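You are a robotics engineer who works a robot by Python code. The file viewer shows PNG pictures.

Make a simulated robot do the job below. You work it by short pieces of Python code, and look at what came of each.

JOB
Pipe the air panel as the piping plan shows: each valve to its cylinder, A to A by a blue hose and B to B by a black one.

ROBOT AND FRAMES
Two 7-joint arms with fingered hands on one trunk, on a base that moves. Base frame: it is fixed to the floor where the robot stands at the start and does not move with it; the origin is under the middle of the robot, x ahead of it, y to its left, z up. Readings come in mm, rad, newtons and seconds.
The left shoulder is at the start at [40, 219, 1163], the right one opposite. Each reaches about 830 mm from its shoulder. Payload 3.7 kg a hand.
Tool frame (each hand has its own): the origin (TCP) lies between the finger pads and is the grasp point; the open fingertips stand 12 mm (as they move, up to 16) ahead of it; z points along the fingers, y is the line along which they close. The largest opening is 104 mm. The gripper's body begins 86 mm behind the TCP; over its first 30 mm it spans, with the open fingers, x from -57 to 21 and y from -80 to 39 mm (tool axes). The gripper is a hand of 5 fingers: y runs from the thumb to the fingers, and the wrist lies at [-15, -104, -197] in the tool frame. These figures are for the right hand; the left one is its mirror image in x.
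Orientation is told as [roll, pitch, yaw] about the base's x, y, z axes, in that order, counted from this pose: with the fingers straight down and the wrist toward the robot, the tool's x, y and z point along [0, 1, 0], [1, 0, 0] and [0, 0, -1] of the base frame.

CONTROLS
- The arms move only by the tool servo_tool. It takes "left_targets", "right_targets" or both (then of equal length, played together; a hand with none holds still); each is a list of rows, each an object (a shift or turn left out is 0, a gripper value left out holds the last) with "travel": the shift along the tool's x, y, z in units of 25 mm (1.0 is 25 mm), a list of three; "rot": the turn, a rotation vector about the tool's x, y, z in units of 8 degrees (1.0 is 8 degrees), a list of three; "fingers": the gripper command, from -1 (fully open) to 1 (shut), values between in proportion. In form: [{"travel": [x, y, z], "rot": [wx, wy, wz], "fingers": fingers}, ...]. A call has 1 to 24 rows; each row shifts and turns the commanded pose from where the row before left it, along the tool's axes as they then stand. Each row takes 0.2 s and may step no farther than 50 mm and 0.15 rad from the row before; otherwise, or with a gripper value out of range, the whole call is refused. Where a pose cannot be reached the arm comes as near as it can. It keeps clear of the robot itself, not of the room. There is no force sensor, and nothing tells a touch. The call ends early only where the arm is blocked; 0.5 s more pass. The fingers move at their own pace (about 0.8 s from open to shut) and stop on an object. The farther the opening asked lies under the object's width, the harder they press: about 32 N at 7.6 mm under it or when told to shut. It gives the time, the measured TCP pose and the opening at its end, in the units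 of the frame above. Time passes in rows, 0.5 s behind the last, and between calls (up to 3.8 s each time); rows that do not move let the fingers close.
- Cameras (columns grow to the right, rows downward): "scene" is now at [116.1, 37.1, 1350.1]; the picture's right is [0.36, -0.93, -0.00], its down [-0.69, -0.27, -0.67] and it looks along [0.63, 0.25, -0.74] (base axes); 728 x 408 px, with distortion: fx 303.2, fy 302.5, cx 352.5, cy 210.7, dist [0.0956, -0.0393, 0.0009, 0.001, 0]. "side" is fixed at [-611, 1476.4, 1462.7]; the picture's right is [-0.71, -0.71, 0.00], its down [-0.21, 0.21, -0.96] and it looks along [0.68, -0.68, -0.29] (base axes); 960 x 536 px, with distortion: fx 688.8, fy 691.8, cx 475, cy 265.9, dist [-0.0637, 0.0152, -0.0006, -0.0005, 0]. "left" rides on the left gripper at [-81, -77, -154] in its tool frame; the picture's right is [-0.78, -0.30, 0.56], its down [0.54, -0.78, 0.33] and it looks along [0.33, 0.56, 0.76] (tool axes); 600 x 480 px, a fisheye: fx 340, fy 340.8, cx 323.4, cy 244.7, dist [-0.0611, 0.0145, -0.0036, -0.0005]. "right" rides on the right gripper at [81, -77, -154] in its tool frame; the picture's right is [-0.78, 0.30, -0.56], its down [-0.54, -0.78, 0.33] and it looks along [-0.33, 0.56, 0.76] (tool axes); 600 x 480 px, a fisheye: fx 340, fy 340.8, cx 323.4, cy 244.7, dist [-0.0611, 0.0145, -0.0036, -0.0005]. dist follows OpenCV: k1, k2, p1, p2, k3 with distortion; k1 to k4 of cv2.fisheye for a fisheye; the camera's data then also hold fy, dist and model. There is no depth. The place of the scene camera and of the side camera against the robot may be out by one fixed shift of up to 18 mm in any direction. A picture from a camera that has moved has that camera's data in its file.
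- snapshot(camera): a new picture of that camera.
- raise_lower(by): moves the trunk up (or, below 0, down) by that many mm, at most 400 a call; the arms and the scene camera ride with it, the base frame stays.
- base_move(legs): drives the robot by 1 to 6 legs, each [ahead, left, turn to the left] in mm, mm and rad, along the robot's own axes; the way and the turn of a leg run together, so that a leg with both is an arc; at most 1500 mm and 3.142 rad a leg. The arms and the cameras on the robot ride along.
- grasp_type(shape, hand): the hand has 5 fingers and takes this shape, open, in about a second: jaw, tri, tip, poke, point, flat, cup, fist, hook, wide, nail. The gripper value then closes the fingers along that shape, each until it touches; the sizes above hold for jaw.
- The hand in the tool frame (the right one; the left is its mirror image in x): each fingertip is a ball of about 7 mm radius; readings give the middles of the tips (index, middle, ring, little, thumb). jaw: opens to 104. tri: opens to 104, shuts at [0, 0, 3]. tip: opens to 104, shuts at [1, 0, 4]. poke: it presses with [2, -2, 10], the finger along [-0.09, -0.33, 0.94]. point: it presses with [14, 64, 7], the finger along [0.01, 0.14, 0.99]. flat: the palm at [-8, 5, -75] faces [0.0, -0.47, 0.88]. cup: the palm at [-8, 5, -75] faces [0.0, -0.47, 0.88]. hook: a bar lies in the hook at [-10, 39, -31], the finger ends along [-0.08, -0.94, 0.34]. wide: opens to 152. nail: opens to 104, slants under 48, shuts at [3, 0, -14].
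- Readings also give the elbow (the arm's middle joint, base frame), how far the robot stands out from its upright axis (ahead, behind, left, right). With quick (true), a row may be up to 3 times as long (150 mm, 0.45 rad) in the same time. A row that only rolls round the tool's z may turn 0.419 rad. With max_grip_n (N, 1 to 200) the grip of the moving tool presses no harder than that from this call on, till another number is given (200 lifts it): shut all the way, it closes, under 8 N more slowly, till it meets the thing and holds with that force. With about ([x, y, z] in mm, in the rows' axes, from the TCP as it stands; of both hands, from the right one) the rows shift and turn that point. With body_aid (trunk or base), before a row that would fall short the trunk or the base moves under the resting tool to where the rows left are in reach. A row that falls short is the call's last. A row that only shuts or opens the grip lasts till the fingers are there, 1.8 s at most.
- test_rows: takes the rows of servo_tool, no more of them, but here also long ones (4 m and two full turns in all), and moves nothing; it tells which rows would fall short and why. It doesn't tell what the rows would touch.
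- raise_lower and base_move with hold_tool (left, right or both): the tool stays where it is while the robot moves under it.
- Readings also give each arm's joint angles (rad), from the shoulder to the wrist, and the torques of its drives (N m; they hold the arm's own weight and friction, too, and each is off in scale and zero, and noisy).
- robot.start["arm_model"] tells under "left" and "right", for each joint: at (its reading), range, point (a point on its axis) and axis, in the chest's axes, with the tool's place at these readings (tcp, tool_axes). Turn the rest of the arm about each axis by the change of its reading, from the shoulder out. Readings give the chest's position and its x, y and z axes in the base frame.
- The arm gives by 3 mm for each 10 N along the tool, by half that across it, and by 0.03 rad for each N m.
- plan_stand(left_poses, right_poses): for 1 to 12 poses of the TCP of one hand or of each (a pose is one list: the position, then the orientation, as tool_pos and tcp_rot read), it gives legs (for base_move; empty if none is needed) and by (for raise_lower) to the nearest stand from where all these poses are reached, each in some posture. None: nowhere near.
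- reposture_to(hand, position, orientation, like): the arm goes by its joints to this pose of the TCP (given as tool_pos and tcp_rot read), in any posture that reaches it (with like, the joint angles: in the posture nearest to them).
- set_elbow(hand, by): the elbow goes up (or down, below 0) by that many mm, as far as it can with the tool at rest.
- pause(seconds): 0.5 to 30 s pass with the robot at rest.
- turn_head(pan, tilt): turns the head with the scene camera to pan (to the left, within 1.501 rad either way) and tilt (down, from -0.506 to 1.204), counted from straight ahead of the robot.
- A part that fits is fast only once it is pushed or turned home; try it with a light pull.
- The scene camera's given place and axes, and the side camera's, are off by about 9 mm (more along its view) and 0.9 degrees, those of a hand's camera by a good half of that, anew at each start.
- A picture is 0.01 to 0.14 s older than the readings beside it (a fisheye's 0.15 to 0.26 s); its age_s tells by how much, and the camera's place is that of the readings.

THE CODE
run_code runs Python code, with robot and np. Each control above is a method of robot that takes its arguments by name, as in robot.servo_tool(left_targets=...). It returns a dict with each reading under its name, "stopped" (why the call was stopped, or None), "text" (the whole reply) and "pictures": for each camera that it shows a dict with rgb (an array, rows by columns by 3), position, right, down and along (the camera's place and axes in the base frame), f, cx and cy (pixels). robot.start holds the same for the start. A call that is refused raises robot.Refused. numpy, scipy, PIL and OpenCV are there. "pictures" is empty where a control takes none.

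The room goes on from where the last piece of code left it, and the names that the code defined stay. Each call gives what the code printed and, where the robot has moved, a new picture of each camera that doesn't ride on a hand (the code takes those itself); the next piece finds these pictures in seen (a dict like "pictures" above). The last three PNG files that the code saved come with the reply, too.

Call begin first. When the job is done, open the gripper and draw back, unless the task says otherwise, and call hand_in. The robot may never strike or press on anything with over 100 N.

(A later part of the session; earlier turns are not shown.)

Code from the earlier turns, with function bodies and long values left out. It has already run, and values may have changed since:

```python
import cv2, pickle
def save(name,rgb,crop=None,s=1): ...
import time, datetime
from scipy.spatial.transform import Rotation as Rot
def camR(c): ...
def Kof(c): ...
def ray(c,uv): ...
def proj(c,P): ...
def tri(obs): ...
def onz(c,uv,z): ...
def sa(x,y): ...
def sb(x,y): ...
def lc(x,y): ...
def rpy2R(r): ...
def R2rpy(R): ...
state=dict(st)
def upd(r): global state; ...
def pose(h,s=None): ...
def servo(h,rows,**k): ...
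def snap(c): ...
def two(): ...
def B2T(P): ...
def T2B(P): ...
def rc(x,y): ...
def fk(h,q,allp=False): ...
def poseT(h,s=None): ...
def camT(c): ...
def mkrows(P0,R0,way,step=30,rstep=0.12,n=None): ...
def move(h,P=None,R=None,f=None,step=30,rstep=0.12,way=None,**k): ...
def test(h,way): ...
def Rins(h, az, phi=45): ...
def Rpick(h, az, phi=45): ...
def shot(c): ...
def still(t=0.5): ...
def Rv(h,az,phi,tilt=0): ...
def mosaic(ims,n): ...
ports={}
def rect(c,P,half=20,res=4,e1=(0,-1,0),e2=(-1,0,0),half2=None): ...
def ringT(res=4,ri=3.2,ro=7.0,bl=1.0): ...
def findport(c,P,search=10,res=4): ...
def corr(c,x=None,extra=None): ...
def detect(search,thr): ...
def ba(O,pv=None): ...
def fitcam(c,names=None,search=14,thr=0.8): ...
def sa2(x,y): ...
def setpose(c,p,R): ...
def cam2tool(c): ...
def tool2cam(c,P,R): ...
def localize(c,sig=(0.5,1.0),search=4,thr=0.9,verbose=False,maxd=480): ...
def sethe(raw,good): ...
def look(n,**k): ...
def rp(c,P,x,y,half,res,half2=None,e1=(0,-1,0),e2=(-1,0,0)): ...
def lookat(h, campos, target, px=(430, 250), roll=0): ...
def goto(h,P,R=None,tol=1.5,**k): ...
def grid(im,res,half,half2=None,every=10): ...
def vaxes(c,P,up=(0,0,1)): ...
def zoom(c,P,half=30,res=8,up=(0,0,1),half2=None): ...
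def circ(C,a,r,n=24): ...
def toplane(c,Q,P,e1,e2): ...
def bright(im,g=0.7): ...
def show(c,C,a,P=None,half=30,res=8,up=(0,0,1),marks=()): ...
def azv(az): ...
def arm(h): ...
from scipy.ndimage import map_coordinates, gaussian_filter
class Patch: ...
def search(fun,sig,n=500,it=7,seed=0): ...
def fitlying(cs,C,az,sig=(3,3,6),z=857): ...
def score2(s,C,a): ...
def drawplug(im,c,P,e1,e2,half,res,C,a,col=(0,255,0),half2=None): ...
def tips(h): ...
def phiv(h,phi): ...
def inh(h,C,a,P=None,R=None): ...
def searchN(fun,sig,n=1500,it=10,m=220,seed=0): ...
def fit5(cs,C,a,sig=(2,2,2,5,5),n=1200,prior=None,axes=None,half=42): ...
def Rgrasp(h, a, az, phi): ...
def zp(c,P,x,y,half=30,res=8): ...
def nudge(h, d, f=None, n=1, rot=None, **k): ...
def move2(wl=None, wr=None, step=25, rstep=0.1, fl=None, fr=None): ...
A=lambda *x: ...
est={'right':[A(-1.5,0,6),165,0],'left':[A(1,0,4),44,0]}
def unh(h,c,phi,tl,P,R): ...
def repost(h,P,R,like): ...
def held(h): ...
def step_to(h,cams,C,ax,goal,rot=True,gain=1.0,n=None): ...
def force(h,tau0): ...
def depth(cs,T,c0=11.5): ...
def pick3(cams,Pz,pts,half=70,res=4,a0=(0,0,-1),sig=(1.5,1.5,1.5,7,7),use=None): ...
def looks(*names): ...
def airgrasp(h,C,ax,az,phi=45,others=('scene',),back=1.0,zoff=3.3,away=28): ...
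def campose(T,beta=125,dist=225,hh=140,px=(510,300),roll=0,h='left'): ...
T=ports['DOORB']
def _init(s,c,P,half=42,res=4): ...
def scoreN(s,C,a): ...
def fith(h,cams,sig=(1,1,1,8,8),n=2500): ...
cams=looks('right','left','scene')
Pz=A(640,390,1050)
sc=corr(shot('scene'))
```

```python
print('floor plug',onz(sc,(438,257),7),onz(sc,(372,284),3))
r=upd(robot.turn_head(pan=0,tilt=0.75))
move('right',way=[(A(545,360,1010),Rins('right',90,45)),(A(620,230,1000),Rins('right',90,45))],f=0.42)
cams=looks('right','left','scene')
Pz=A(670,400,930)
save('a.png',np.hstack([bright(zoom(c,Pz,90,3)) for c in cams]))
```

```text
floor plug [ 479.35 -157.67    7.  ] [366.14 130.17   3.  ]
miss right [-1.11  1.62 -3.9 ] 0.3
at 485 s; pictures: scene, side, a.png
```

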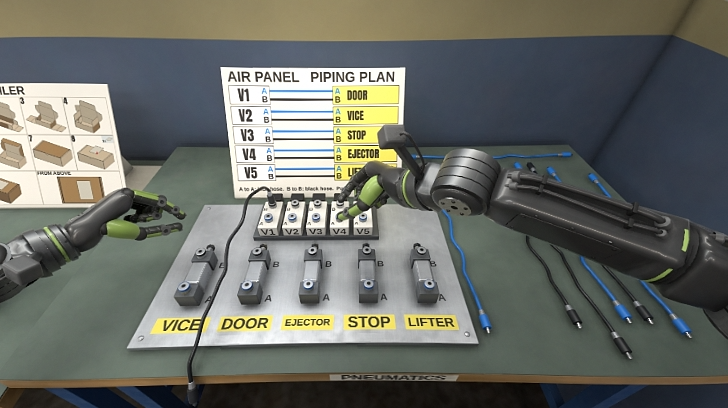

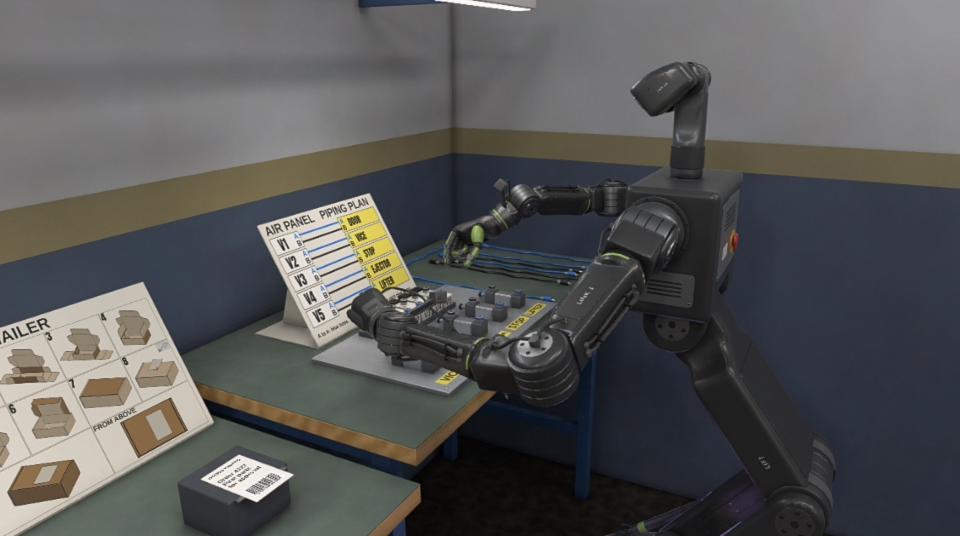

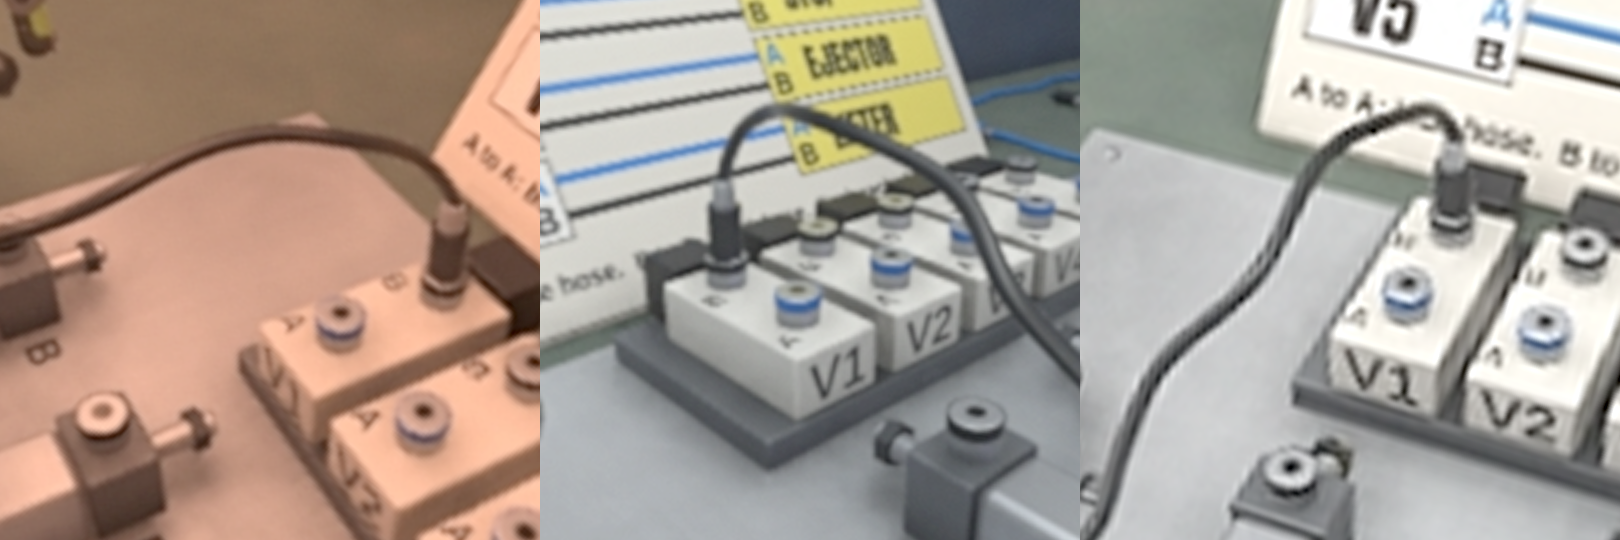

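```python
def trace(cams,Pz,pa,pb,half,res):
    W=int(2*half*res); ca=cams[int(pa[0][0]//W)]; cb=cams[int(pb[0][0]//W)]; pb=np.array(pb,float)
    t=np.linspace(0,len(pb)-1,20*len(pb)); D=np.c_[np.interp(t,range(len(pb)),pb[:,0]),np.interp(t,range(len(pb)),pb[:,1])]
    U=[zp(cb,Pz,x%W,y,half,res) for x,y in D]; out=[]
    for x,y in pa:
        u=zp(ca,Pz,x%W,y,half,res); c_=[tri([(ca,u),(cb,v)]) for v in U]; k=int(np.argmin([sum(e) for P,e in c_])); out.append(c_[k][0]); print(c_[k])
    return np.array(out)
Hs=trace(cams,Pz,[(400,146),(330,132),(260,135),(190,158),(100,198)],[(724,175),(735,135),(760,112),(790,108),(850,132),(910,158),(960,195),(995,260),(1025,315),(1078,362)],90,3)
def Rv_(h,yaz,tilt=0):
    # fingers straight down, tool y toward azimuth yaz
    y=azv(yaz); z=A(0,0,-1); return np.array([np.cross(y,z),y,z]).T@Rot.from_euler('x',tilt,degrees=True).as_matrix()
```

```text
(array([710.16, 388.84, 973.37]), [0.1, 0.1])
(array([697.09, 409.13, 970.77]), [0.0, 0.0])
(array([668.42, 402.95, 983.08]), [0.2, 0.2])
(array([645.45, 403.81, 981.63]), [0.2, 0.2])
(array([617.11, 404.5 , 977.17]), [0.1, 0.1])
at 485 s; pictures: none, as the robot has not moved
```

```python
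def trace3(cams,Pz,polys,half,res,verbose=True):
    W=int(2*half*res); U=[]
    for p in polys:
        c=cams[int(p[0][0]//W)]; p=np.array(p,float); t=np.linspace(0,len(p)-1,25*len(p)); D=np.c_[np.interp(t,range(len(p)),p[:,0]),np.interp(t,range(len(p)),p[:,1])]
        U.append((c,np.array([zp(c,Pz,x%W,y,half,res) for x,y in D])))
    out=[]; c0=U[0][0]
    for x,y in polys[0]:
        d=ray(c0,zp(c0,Pz,x%W,y,half,res)); Q=c0['position']+np.arange(80,800,1.)[:,None]*d
        cost=sum(np.min(np.linalg.norm(proj(c,Q)[:,None]-u[None],axis=2),1)**2 for c,u in U[1:]); k=cost.argmin(); out.append(Q[k])
        if verbose: print(Q[k],round(float(np.sqrt(cost[k])),1))
    return np.array(out)
Hs=trace3(cams,Pz,[[(400,146),(330,132),(260,135),(190,158),(100,198)],[(724,175),(735,135),(760,112),(790,108),(850,132),(910,158),(960,195),(995,260),(1025,315),(1078,362)],[(1452,140),(1440,112),(1420,108),(1370,128),(1320,162),(1296,205),(1275,258),(1225,310),(1165,365),(1130,430),(1105,500)]],90,3)
```

```text
[710.19 388.83 973.53] 0.7
[689.96 397.96 979.9 ] 1.1
[668.39 403.01 982.85] 0.9
[645.79 404.41 981.32] 0.7
[617.12 404.65 976.98] 1.5
at 485 s; pictures: none, as the robot has not moved
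```

```python
RL=Rv_('left',-80)
way=[(A(600,520,1040),Rins('left',-90,40)),(A(655,420,1060),RL)]
print(test('left',way+[(A(668,403,962),RL)])[:100])
move('left',way=way,f=-0.2); arm('left')
goto('left',A(666,403,964),RL,step=15)
servo('left',[{'fingers':1}],max_grip_n=3); print(tips('left')[0].ravel())
move('left',A(655,400,1020),step=10)
cams=looks('right','left','scene'); arm('left')
save('a.png',np.hstack([bright(zoom(c,A(650,400,1000),120,2.2)) for c in cams]))
```

```text
every row is in reach
left fingertips at the last pose, as now bent (base frame): [[525.0, 573.0, 95
left q [ 1.47  0.64 -1.02  1.15  1.79 -1.56 -0.86] elbow [ 392.7   624.68 1147.3 ] tcp [ 654.6  420.7 1059.1] w 64.5
[-2.   4.9  4.3 -0.5 -7.6  4.3]
miss left [-5.86  0.56  4.6 ] 0.4
left q [ 1.39  0.61 -1.02  1.17  1.74 -1.49 -0.85] elbow [ 396.77  614.76 1127.  ] tcp [ 660.6   399.62 1015.8 ] w 0.0
at 497 s; pictures: scene, side, a.png
```

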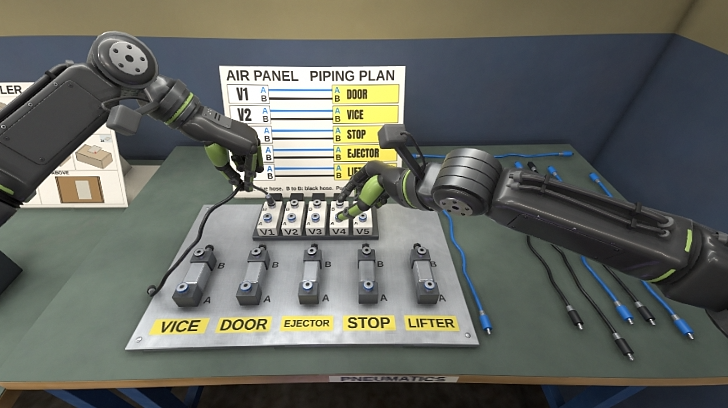

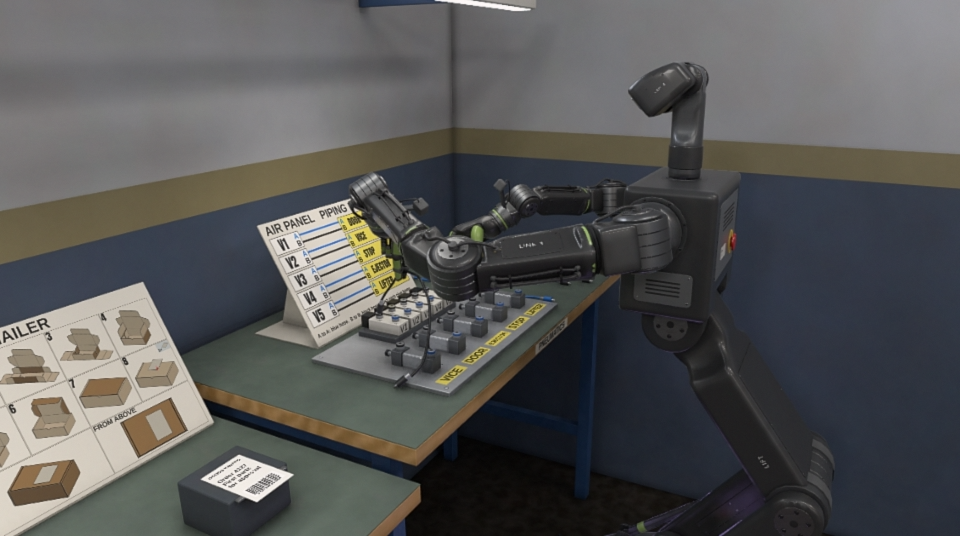

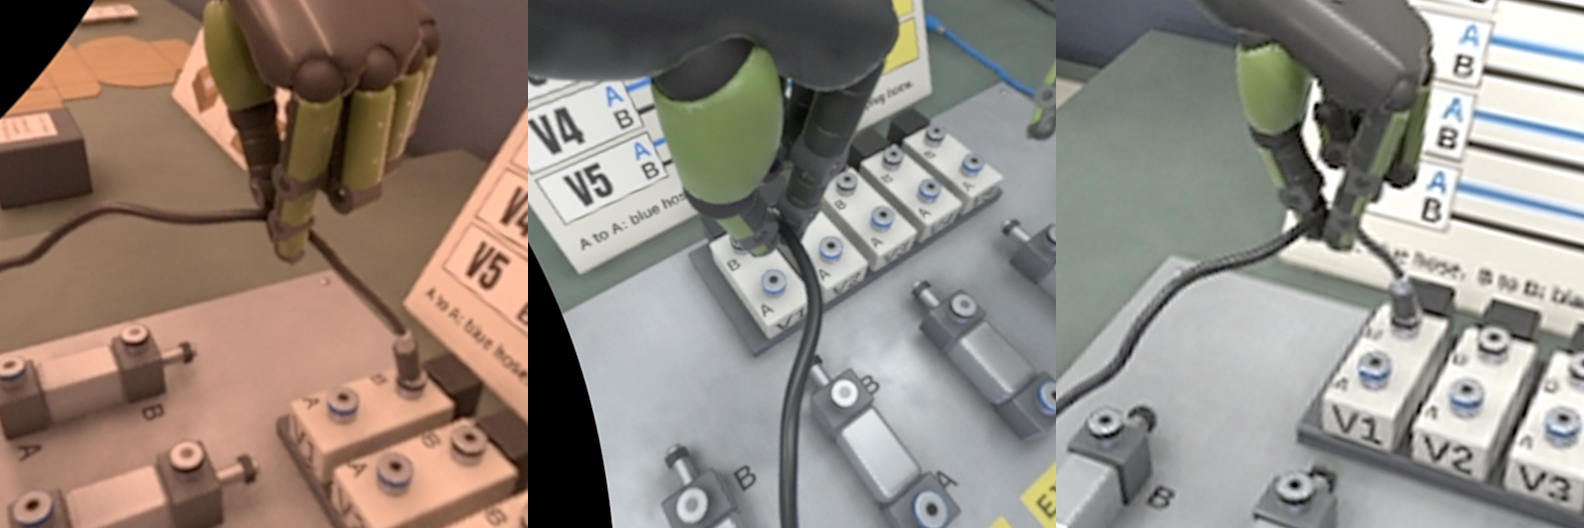

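```python
move('left',A(672,400,1000),step=8)
RL=Rv_('left',-85,-62); print(RL)
print(test('left',[(A(672,395,1005),RL)])[:100])
move('left',A(672,392,1005),RL,rstep=0.08); arm('left')
for P in (A(668,388,1025),A(664,386,1050)):
    move('left',P,step=6); still(.5); print(poseT('left')[0]-P,tips('left')[0].ravel())
cams=looks('right','left','scene')
save('a.png',np.hstack([bright(zoom(c,A(650,400,1000),120,2.2)) for c in cams]))
```

```text
miss left [ 2.83 -0.97 -3.4 ] 0.3
[[ 1.    0.04  0.08]
 [ 0.09 -0.47 -0.88]
 [ 0.    0.88 -0.47]]
every row is in reach
left fingertips at the last pose, as now bent (base frame): [[526.0, 570.0, 10
left q [ 0.98  0.49 -0.53  0.72  2.42 -1.53 -1.56] elbow [ 373.55  587.03 1020.2 ] tcp [ 672.24  392.19 1006.6 ] w 0.0
miss left [-1.65  1.19  3.2 ] 0.4
[ 1.37 -1.1  -3.1 ] [-2.7  2.1  3.5  3.  -9.5  3.9]
miss left [ 0.16 -0.61  5.6 ] 0.4
[ 0.27 -0.36 -4.8 ] [ -2.3  -6.6   0.8   5.5 -20.    4.5]
at 508 s; pictures: scene, side, a.png
```

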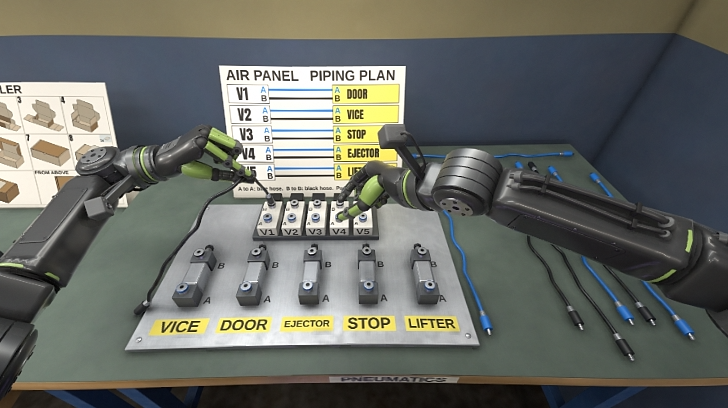

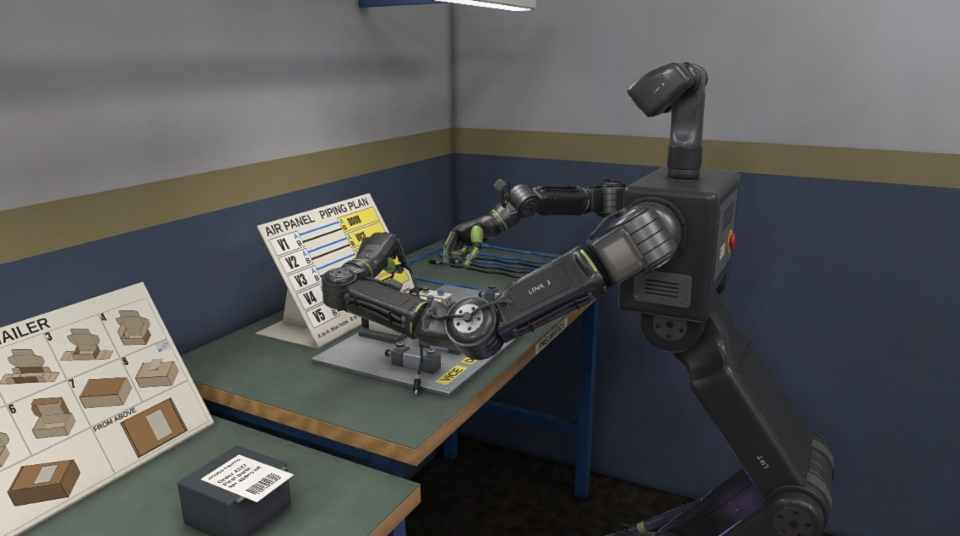

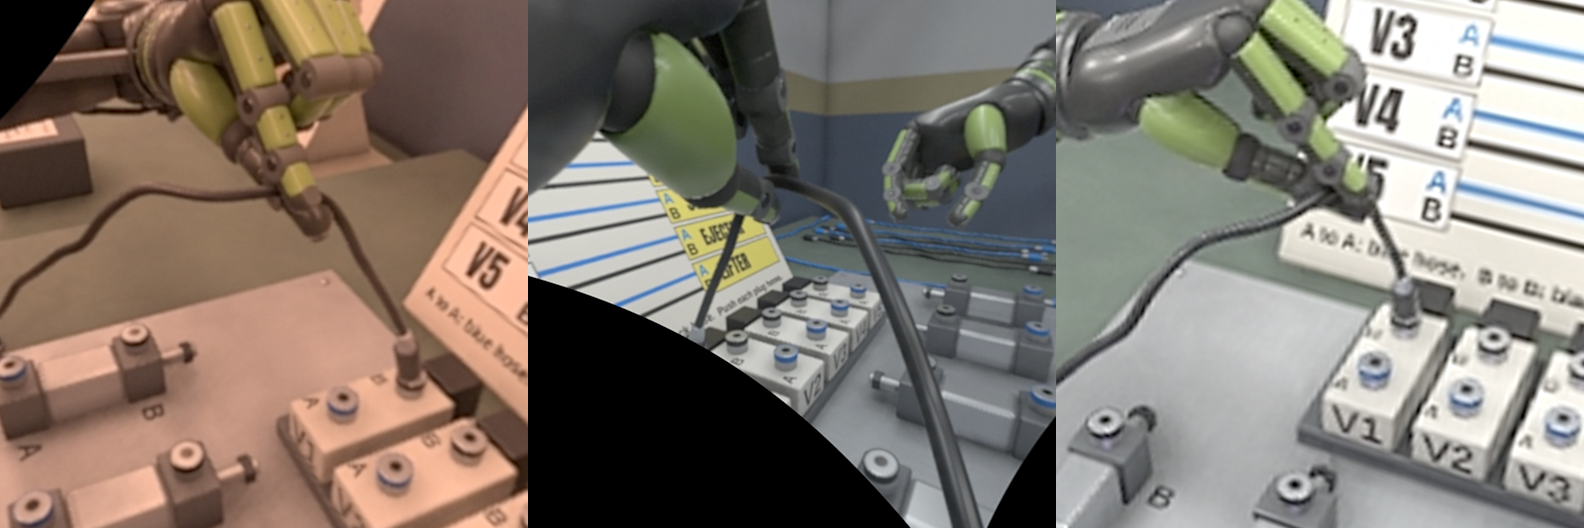

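```python
RL=Rv_('left',-85,-75)
move('left',A(676,390,1012),RL,step=8); servo('left',[{'fingers':0.84}]); move('left',A(676,372,1012),step=6); arm('left')
for P in (A(672,372,1035),A(668,372,1060)):
    move('left',P,step=6); still(.5); print(poseT('left')[0]-P,tips('left')[0].ravel())
cams=looks('right','left','scene')
save('a.png',np.hstack([bright(zoom(c,A(650,400,1020),120,2.2)) for c in cams]))
```

```text
miss left [ 0.33 -1.46 -9.1 ] 0.9
left q [ 0.96  0.35 -0.39  0.54  2.48 -1.64 -1.68] elbow [ 384.71  549.64 1009.5 ] tcp [ 676.42  371.67 1009.8 ] w 7.8
[-2.25 -0.27  0.8 ] [ -0.9   9.7   4.9   0.1 -11.6   3. ]
[-0.75 -1.6   0.4 ] [ -0.9   9.7   4.9  -0.1 -11.9   4.1]
at 518 s; pictures: scene, side, a.png
```

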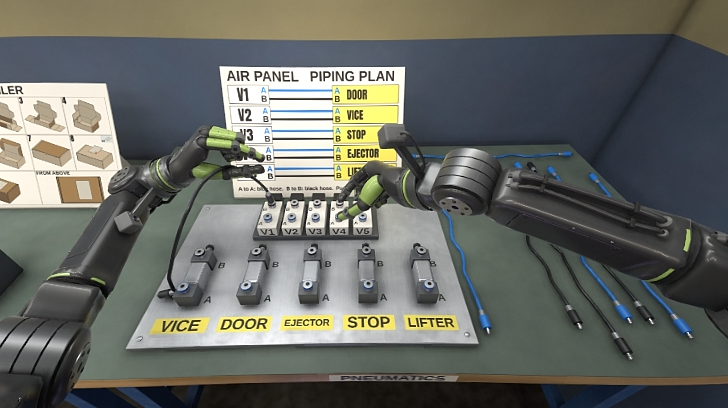

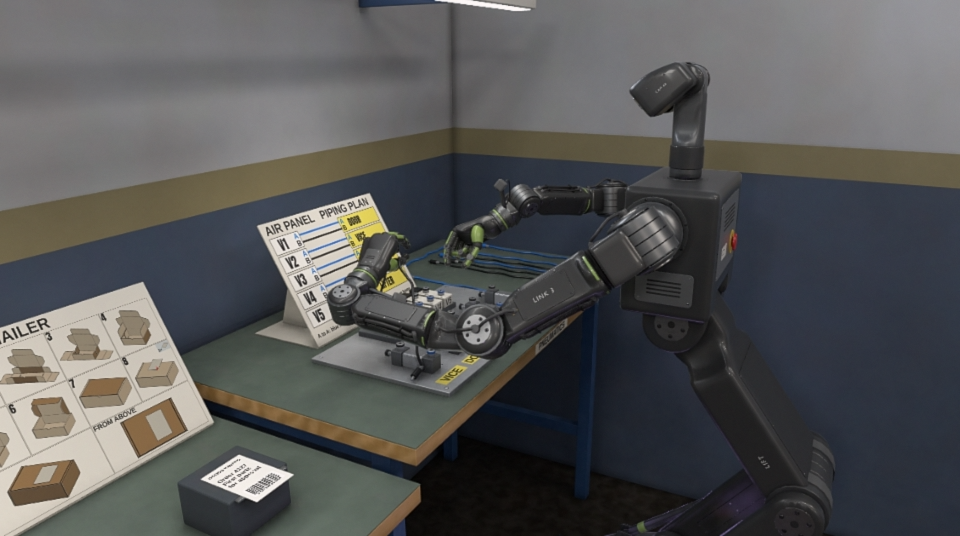

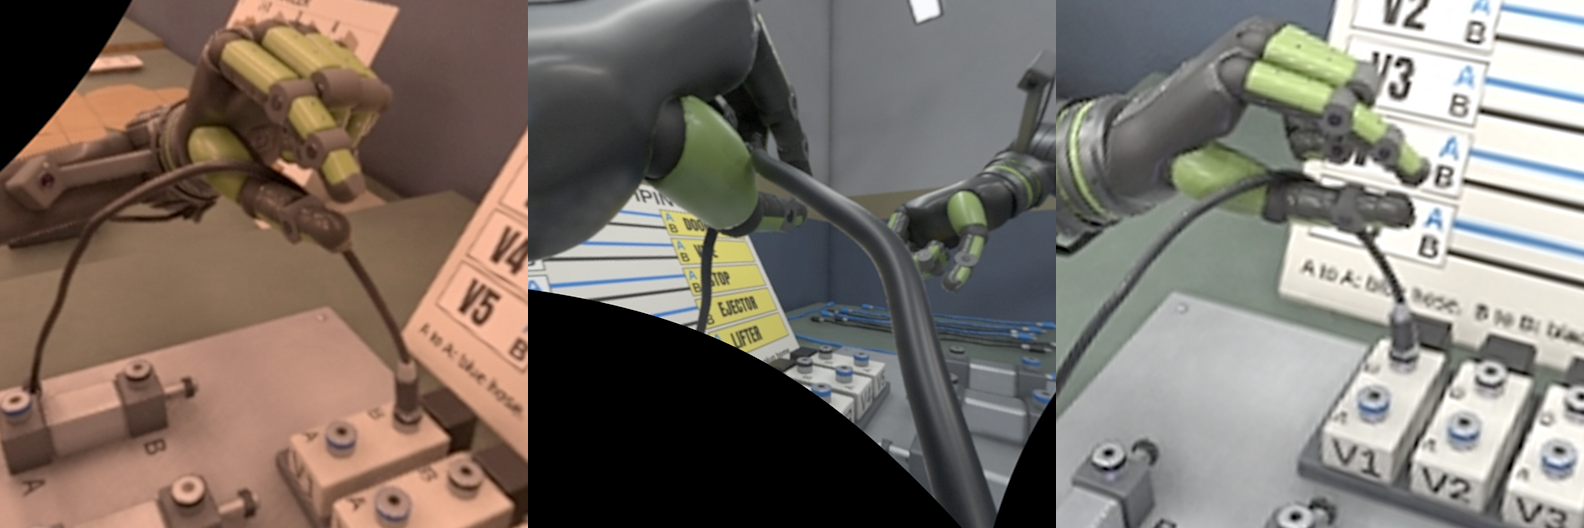

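```python
for P in (A(664,366,1095),A(660,362,1125),A(655,358,1150)):
    move('left',P,Rv_('left',-85,-70),step=6,f=0.88); print(poseT('left')[0]-P,tips('left')[0].ravel())
move('right',A(570,270,990),Rins('right',90,45)); still(3)
cams=looks('right','left','scene'); arm('left')
Pz=A(600,400,1020); save('a.png',np.hstack([bright(zoom(c,Pz,140,2)) for c in cams]))
```

```text
[-0.82  0.31  1.  ] [ -1.1   9.7   3.9  -0.4 -11.2   3.1]
miss left [-0.01 -0.78  3.  ] 0.3
[ 0.01  0.78 -3.  ] [ -1.1   9.7   3.9   0.3 -11.6   2.7]
miss left [-2.04 -0.57 -3.3 ] 0.4
[2.04 0.57 3.3 ] [-1.1  9.7  3.9  0.5 -9.6  3.6]
miss right [-1.41 -2.75  0.1 ] 0.7
left q [ 0.98  0.48 -0.35  1.11  2.39 -1.3  -1.21] elbow [ 373.07  589.9  1022.5 ] tcp [ 656.54  357.26 1153.6 ] w 7.1
at 528 s; pictures: scene, side, a.png
```

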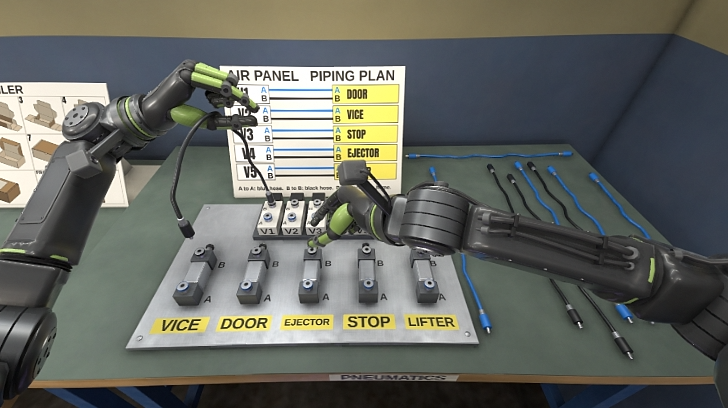

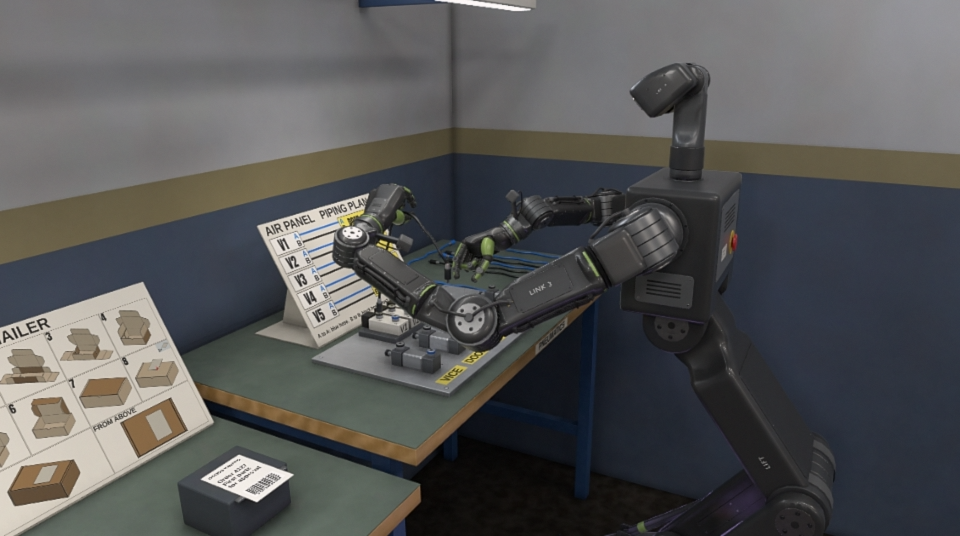

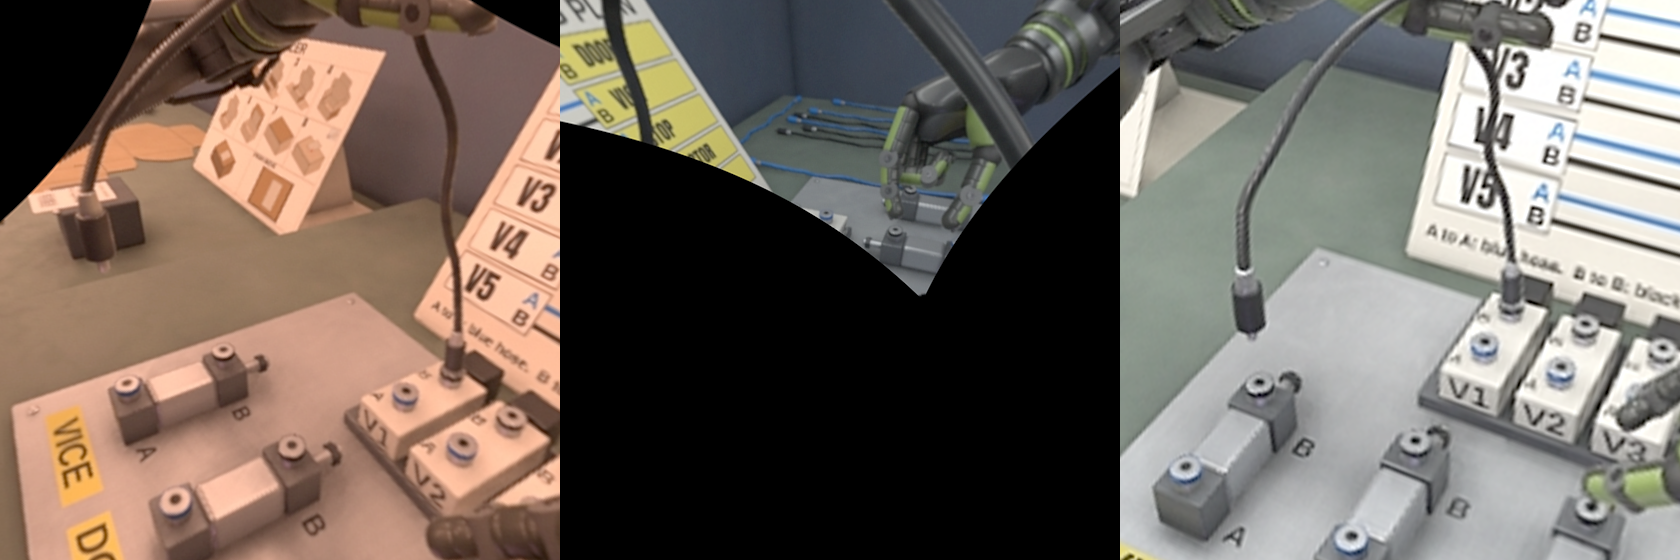

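```python
def findplug(cs,C,ax,sig=(10,10,12),n=9000,asig=8):
    best=None
    C1,a1,f=fit5(cs,C,ax,tuple(sig)+(asig,asig),n,half=36+2.5*max(sig))
    return fit5(cs,C1,a1,(1.2,1.2,1.2,5,5),900)
C,ax=pick3(cams,Pz,[(95,235),(1248,308)],140,2)
goal=ports['DOORB']+A(0,0,42); ims=[]
for i in range(2):
    d=goal-C; d=d*min(1,45/np.linalg.norm(d)); move('left',poseT('left')[0]+d,step=5); still(1.5)
    cams=looks('right','scene'); C,ax,f=findplug(cams,C+d,ax); print(C,ax,f,poseT('left')[0])
    ims.append(np.vstack([show(c,C,ax,half=60,res=3) for c in cams]))
save('a.png',np.hstack(ims))
```

```text
plug [ 524.28  437.58 1046.76] [-0.   -0.03 -1.  ] [110, 130] [1.5, 0.7]
[549.29 386.56 989.88] [ 0.    0.02 -1.  ] [31, 113] [ 683.78  343.07 1119.3 ]
[578.6  392.79 910.54] [-0.16 -0.24 -0.96] [88, 72] [ 718.12  346.27 1090.7 ]
at 537 s; pictures: scene, side, a.png
```

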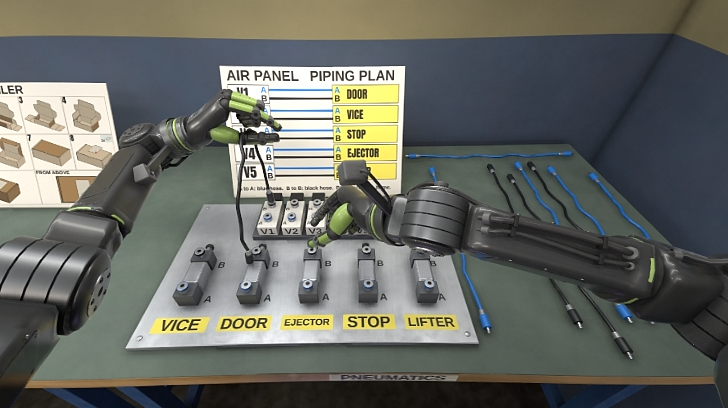

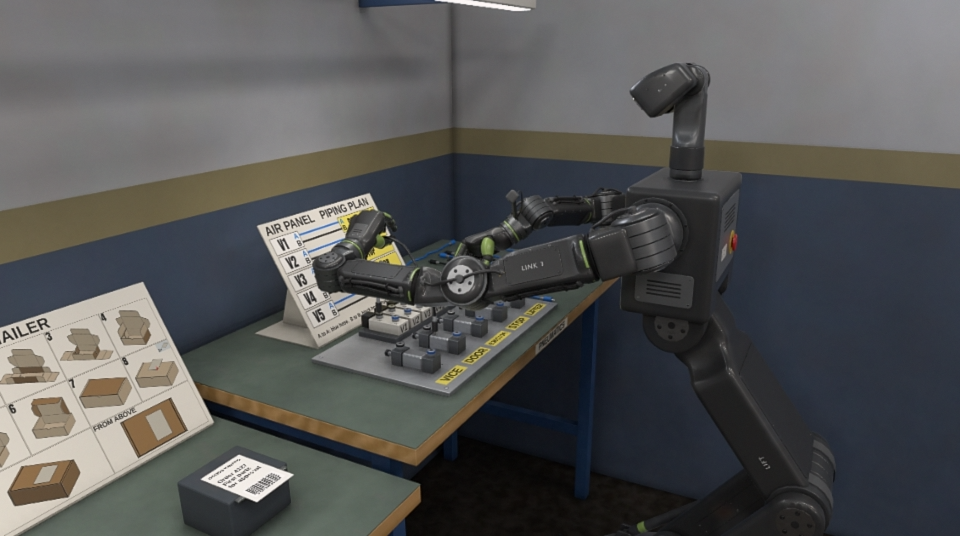

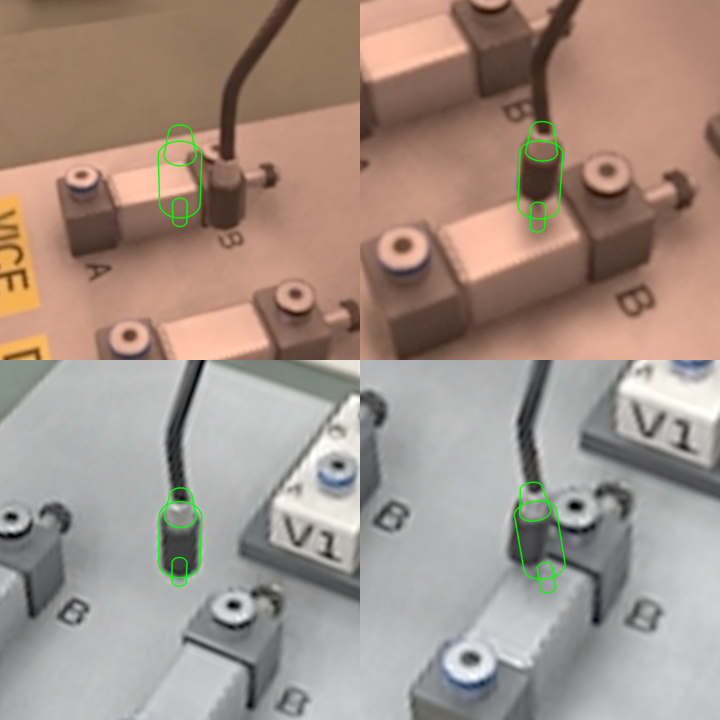

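```python
def findplug(cs,C,ax=(0,0,-1),rad=35,top=4,tilts=(-14,-7,0,7,14)):
    C=np.array(C,float); ax=np.array(ax,float); ax/=np.linalg.norm(ax); maps=[]; ps=[]; stp=1.4; R_=rad*1.35; g=np.arange(-R_,R_+.1,stp); X,Y=np.meshgrid(g,g)
    for c in cs:
        p=Patch(c,C,R_+28,3); ps.append(p); Q=C+X.reshape(-1,1)*p.e1+Y.reshape(-1,1)*p.e2; w=np.cross(p.e1,p.e2); n=np.cross(ax,w); n/=np.linalg.norm(n); M=[]
        for t in tilts:
            a_=ax*np.cos(np.radians(t))+n*np.sin(np.radians(t)); M.append(scoreN(p,Q,np.tile(a_,(len(Q),1))))
        maps.append(cv2.dilate(np.max(M,0).reshape(X.shape).astype(np.float32),np.ones((2,2))))
    g3=np.arange(-rad,rad+.1,1.5); G=np.stack(np.meshgrid(g3,g3,g3),-1).reshape(-1,3)+C; tot=0
    for p,m in zip(ps,maps):
        q=(toplane(p.c,G,p.P,p.e1,p.e2)+R_)/stp+.5; v=map_coordinates(m,[q[:,1],q[:,0]],order=1,cval=0); tot=tot+np.sqrt(np.maximum(v,0))
    res=[]
    for k in range(top):
        i=tot.argmax(); res.append(fit5(cs,G[i],ax,(1.3,1.3,1.3,7,7),700)); tot[np.linalg.norm(G-G[i],axis=1)<5]=0
    res.sort(key=lambda r:-sum(np.sqrt(np.maximum(r[2],0)))); return res[0]
move('left',poseT('left')[0]+A(14,0,22),step=4); still(3)
cams=looks('right','scene'); t0=time.time(); C,ax,f=findplug(cams,A(595,392,945)); print(C,ax,f,time.time()-t0)
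save('a.png',np.hstack([show(c,C,ax,half=50,res=4) for c in cams]))
```

```text
miss left [4.82 0.09 7.1 ] 0.1
[593.14 383.96 932.91] [-0.09 -0.09 -0.99] [101, 104] 6.598852872848511
at 543 s; pictures: scene, side, a.png
```

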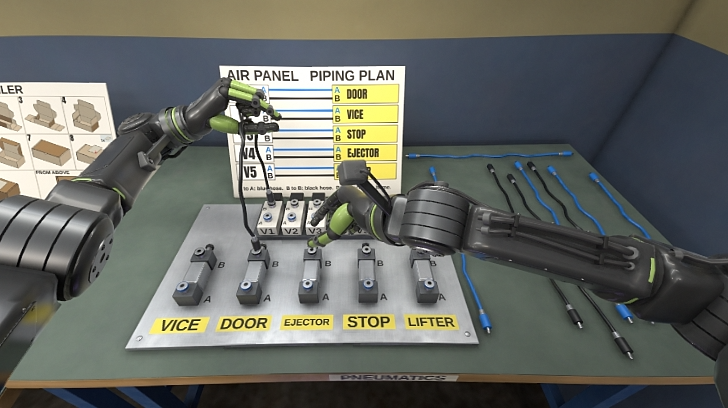

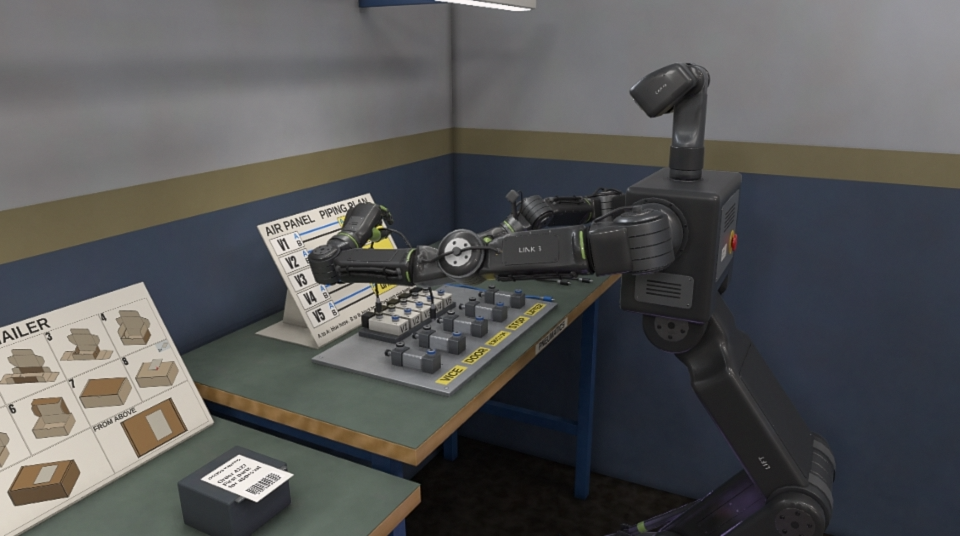

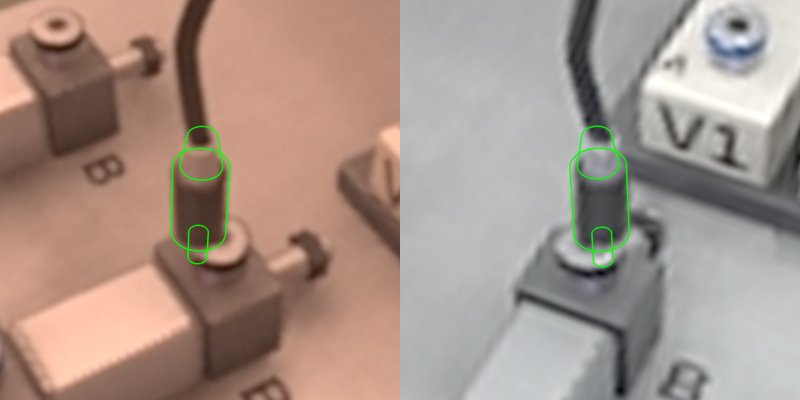

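```python
def fitin(h,cams,s=(.5,.5,.5,2.5,2.5)):
    own=[c for c in cams if c['name']==h][0]; P,R=cam2tool(own); C,ax=unh(h,*est[h],P,R); s=np.array(s)
    C,ax,f=fit5(cams,C,ax,s*1.3,900,prior=lambda X:1.5*((X/s)**2).sum(1),axes=R); est[h]=list(inh(h,C,ax,P,R)); return C,ax,f
def lineup(name,h='right',others=('scene',),hs=(6,2.5,2.5,2.5),tol=0.45):
    T=ports[name]; ims=[]
    cams=[look(n) for n in (h,)+others]; C,ax,f=fitin(h,cams); print('start',est[h],f)
    for i,hh in enumerate(hs):
        step_to(h,cams,C,ax,T+A(0,0,hh),rot=(i<1 or (i<2 and np.hypot(*ax[:2])>.06)))
        cams=looks(h,*others); C,ax,f=fitin(h,cams); e=C+20*ax-T; print(state['time'],ax,est[h],f,'tip-port',e,cams[0]['nports'])
        if hh<3 and np.hypot(*e[:2])<tol: break
    save('l.png',np.hstack([show(c,C,ax,P=T+A(0,0,18),half=30,res=7,marks=[T]) for c in cams]))
    return e
ok=airgrasp('right',C,ax,90,back=1.5); print(ok,est['right'])
if ok: e=lineup('DOORB')
```

```text
near [594.39 384.09 930.66] (array([18.  , -0.6 , 25.84]), 41.7, 1.8) [77, 103]
in [596.1  384.64 930.93] (array([0.58, 0.77, 5.96]), 41.7, 2.8) [61, 63]
in [595.39 383.87 930.94] (array([-2.09, -0.31,  3.39]), 41.8, 3.8) [67, 40]
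in [596.37 385.47 930.93] (array([0.28, 0.9 , 6.2 ]), 39.2, 3.1) [62, 54]
in [595.41 384.26 931.05] (array([-1.89, -0.47,  2.97]), 41.1, 3.4) [61, 51]
soft [  0.3  12.    4.9   0.4 -12.1   3.8] 7.2
closed [ 2.3 11.4  4.3 -6.8 -8.1  1.8] 3.6
True [array([-0.75,  0.39,  4.89]), 41.1, 3.5]
start [array([-0.54,  0.34,  4.95]), 38.5, 5.1] [40, 36]
557.2 [ 0.02 -0.02 -1.  ] [array([-1.02,  0.57,  4.62]), 39.9, 6.1] [-1, 37] tip-port [ 1.66 -0.16  5.33] 6
559.0 [ 0.04 -0.12 -0.99] [array([-0.48,  0.41,  4.99]), 45.3, 7.3] [26, 43] tip-port [-0.59 -1.45  3.2 ] 7
560.3 [ 0.05 -0.16 -0.99] [array([-1.14,  0.57,  5.02]), 47.8, 7.7] [26, 46] tip-port [ 0.81 -0.97  1.98] 7
561.3 [ 0.04 -0.19 -0.98] [array([-1.49,  0.45,  5.05]), 49.5, 7.5] [26, 49] tip-port [-0.33 -1.76  1.64] 7
at 561 s; pictures: scene, side, g.png, l.png
```

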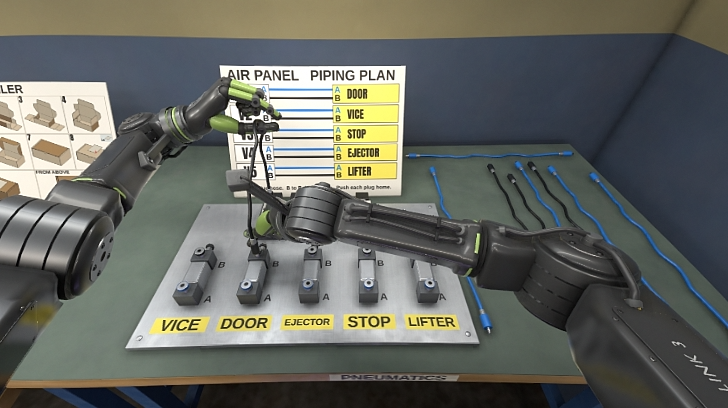

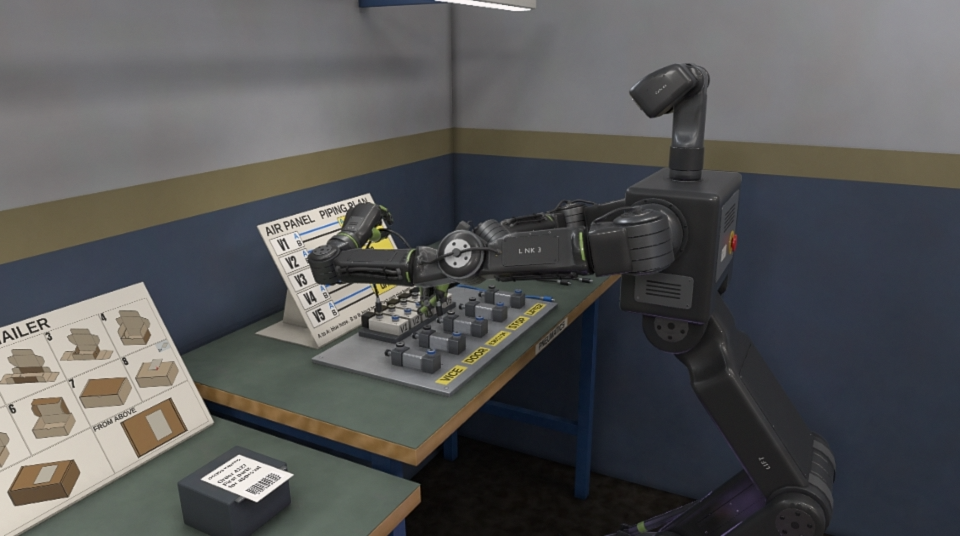

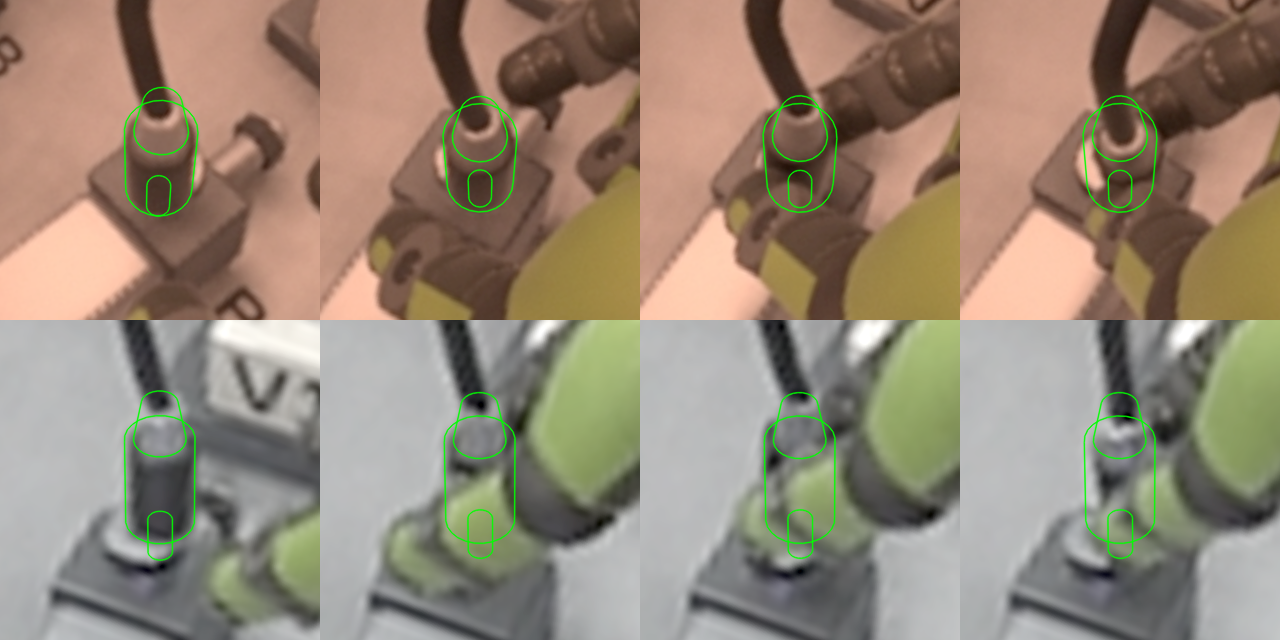

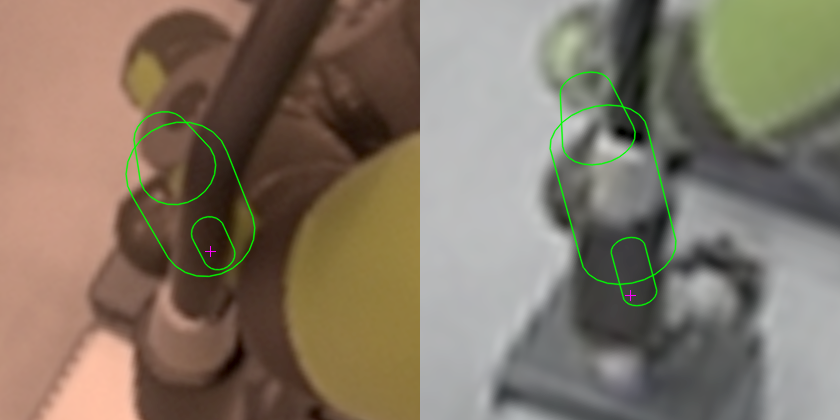

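```python
print(tips('right')[0].ravel())
servo('right',[{'fingers':0.35}]); P,R=poseT('right'); move('right',P+A(0,-15,8),step=5); move('right',A(580,290,985),Rins('right',90,45),step=10); still(4)
cams=looks('right','scene'); C,ax,f=findplug(cams,A(595,388,932),rad=25); print(C,ax,f)
save('a.png',np.hstack([show(c,C,ax,half=50,res=4) for c in cams]))
```

```text
[ 4.7 -7.6 -1.3 14.5 11.4 -4.3]
[593.27 375.79 913.68] [-0.16  0.01 -0.99] [64, 51]
at 571 s; pictures: scene, side, a.png
```

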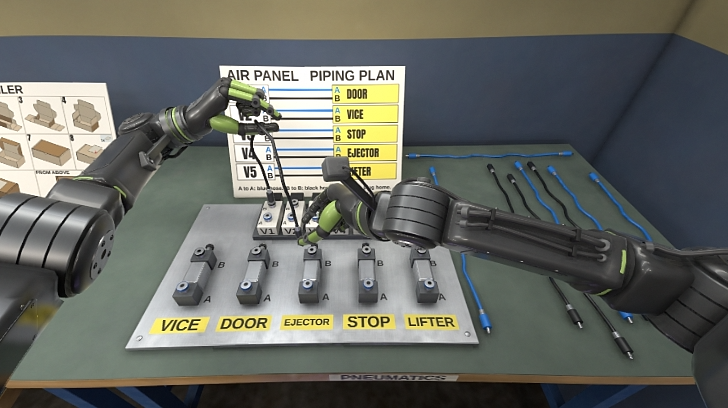

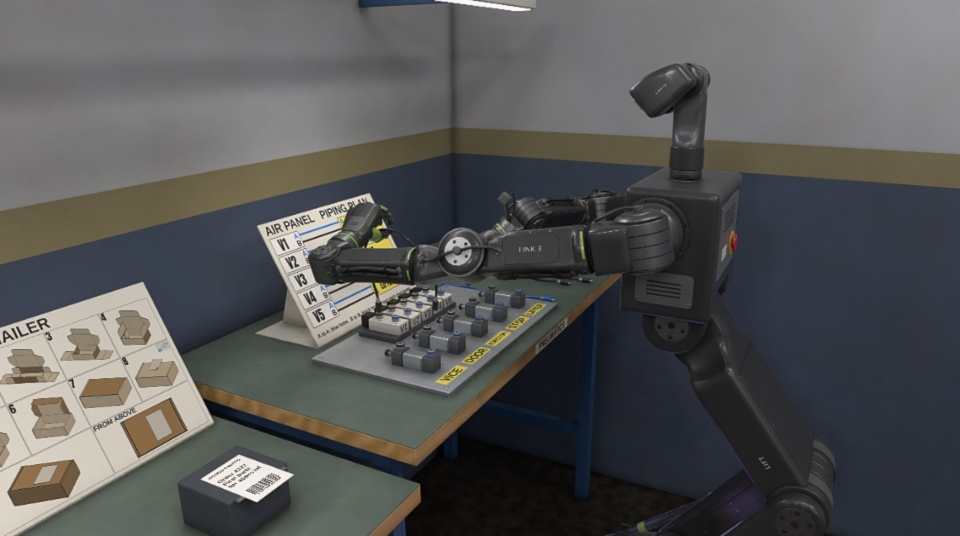

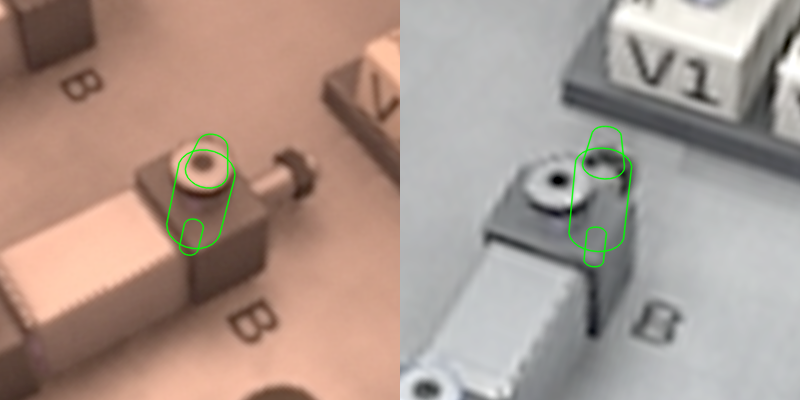

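```python
print(tips('right')[0].ravel(),tips('left')[0].ravel())
cams=[look('right'),look('left'),look('scene')]
Pz=A(600,310,1020); save('a.png',np.hstack([bright(zoom(c,Pz,110,3)) for c in (cams[0],cams[2])]+[cv2.resize(cams[1]['rgb'],(825,660))]))
```

```text
[  0.2  23.9   4.5  -0.7 -25.7   3.6] [ -1.1   9.7   3.9  -0.8 -11.2   2.9]
at 571 s; pictures: none, as the robot has not moved
```

```python
save('a1.png',np.hstack([bright(zoom(c,Pz,110,3)) for c in (cams[0],cams[2])]))
```

```text
at 571 s; pictures: a1.png
```

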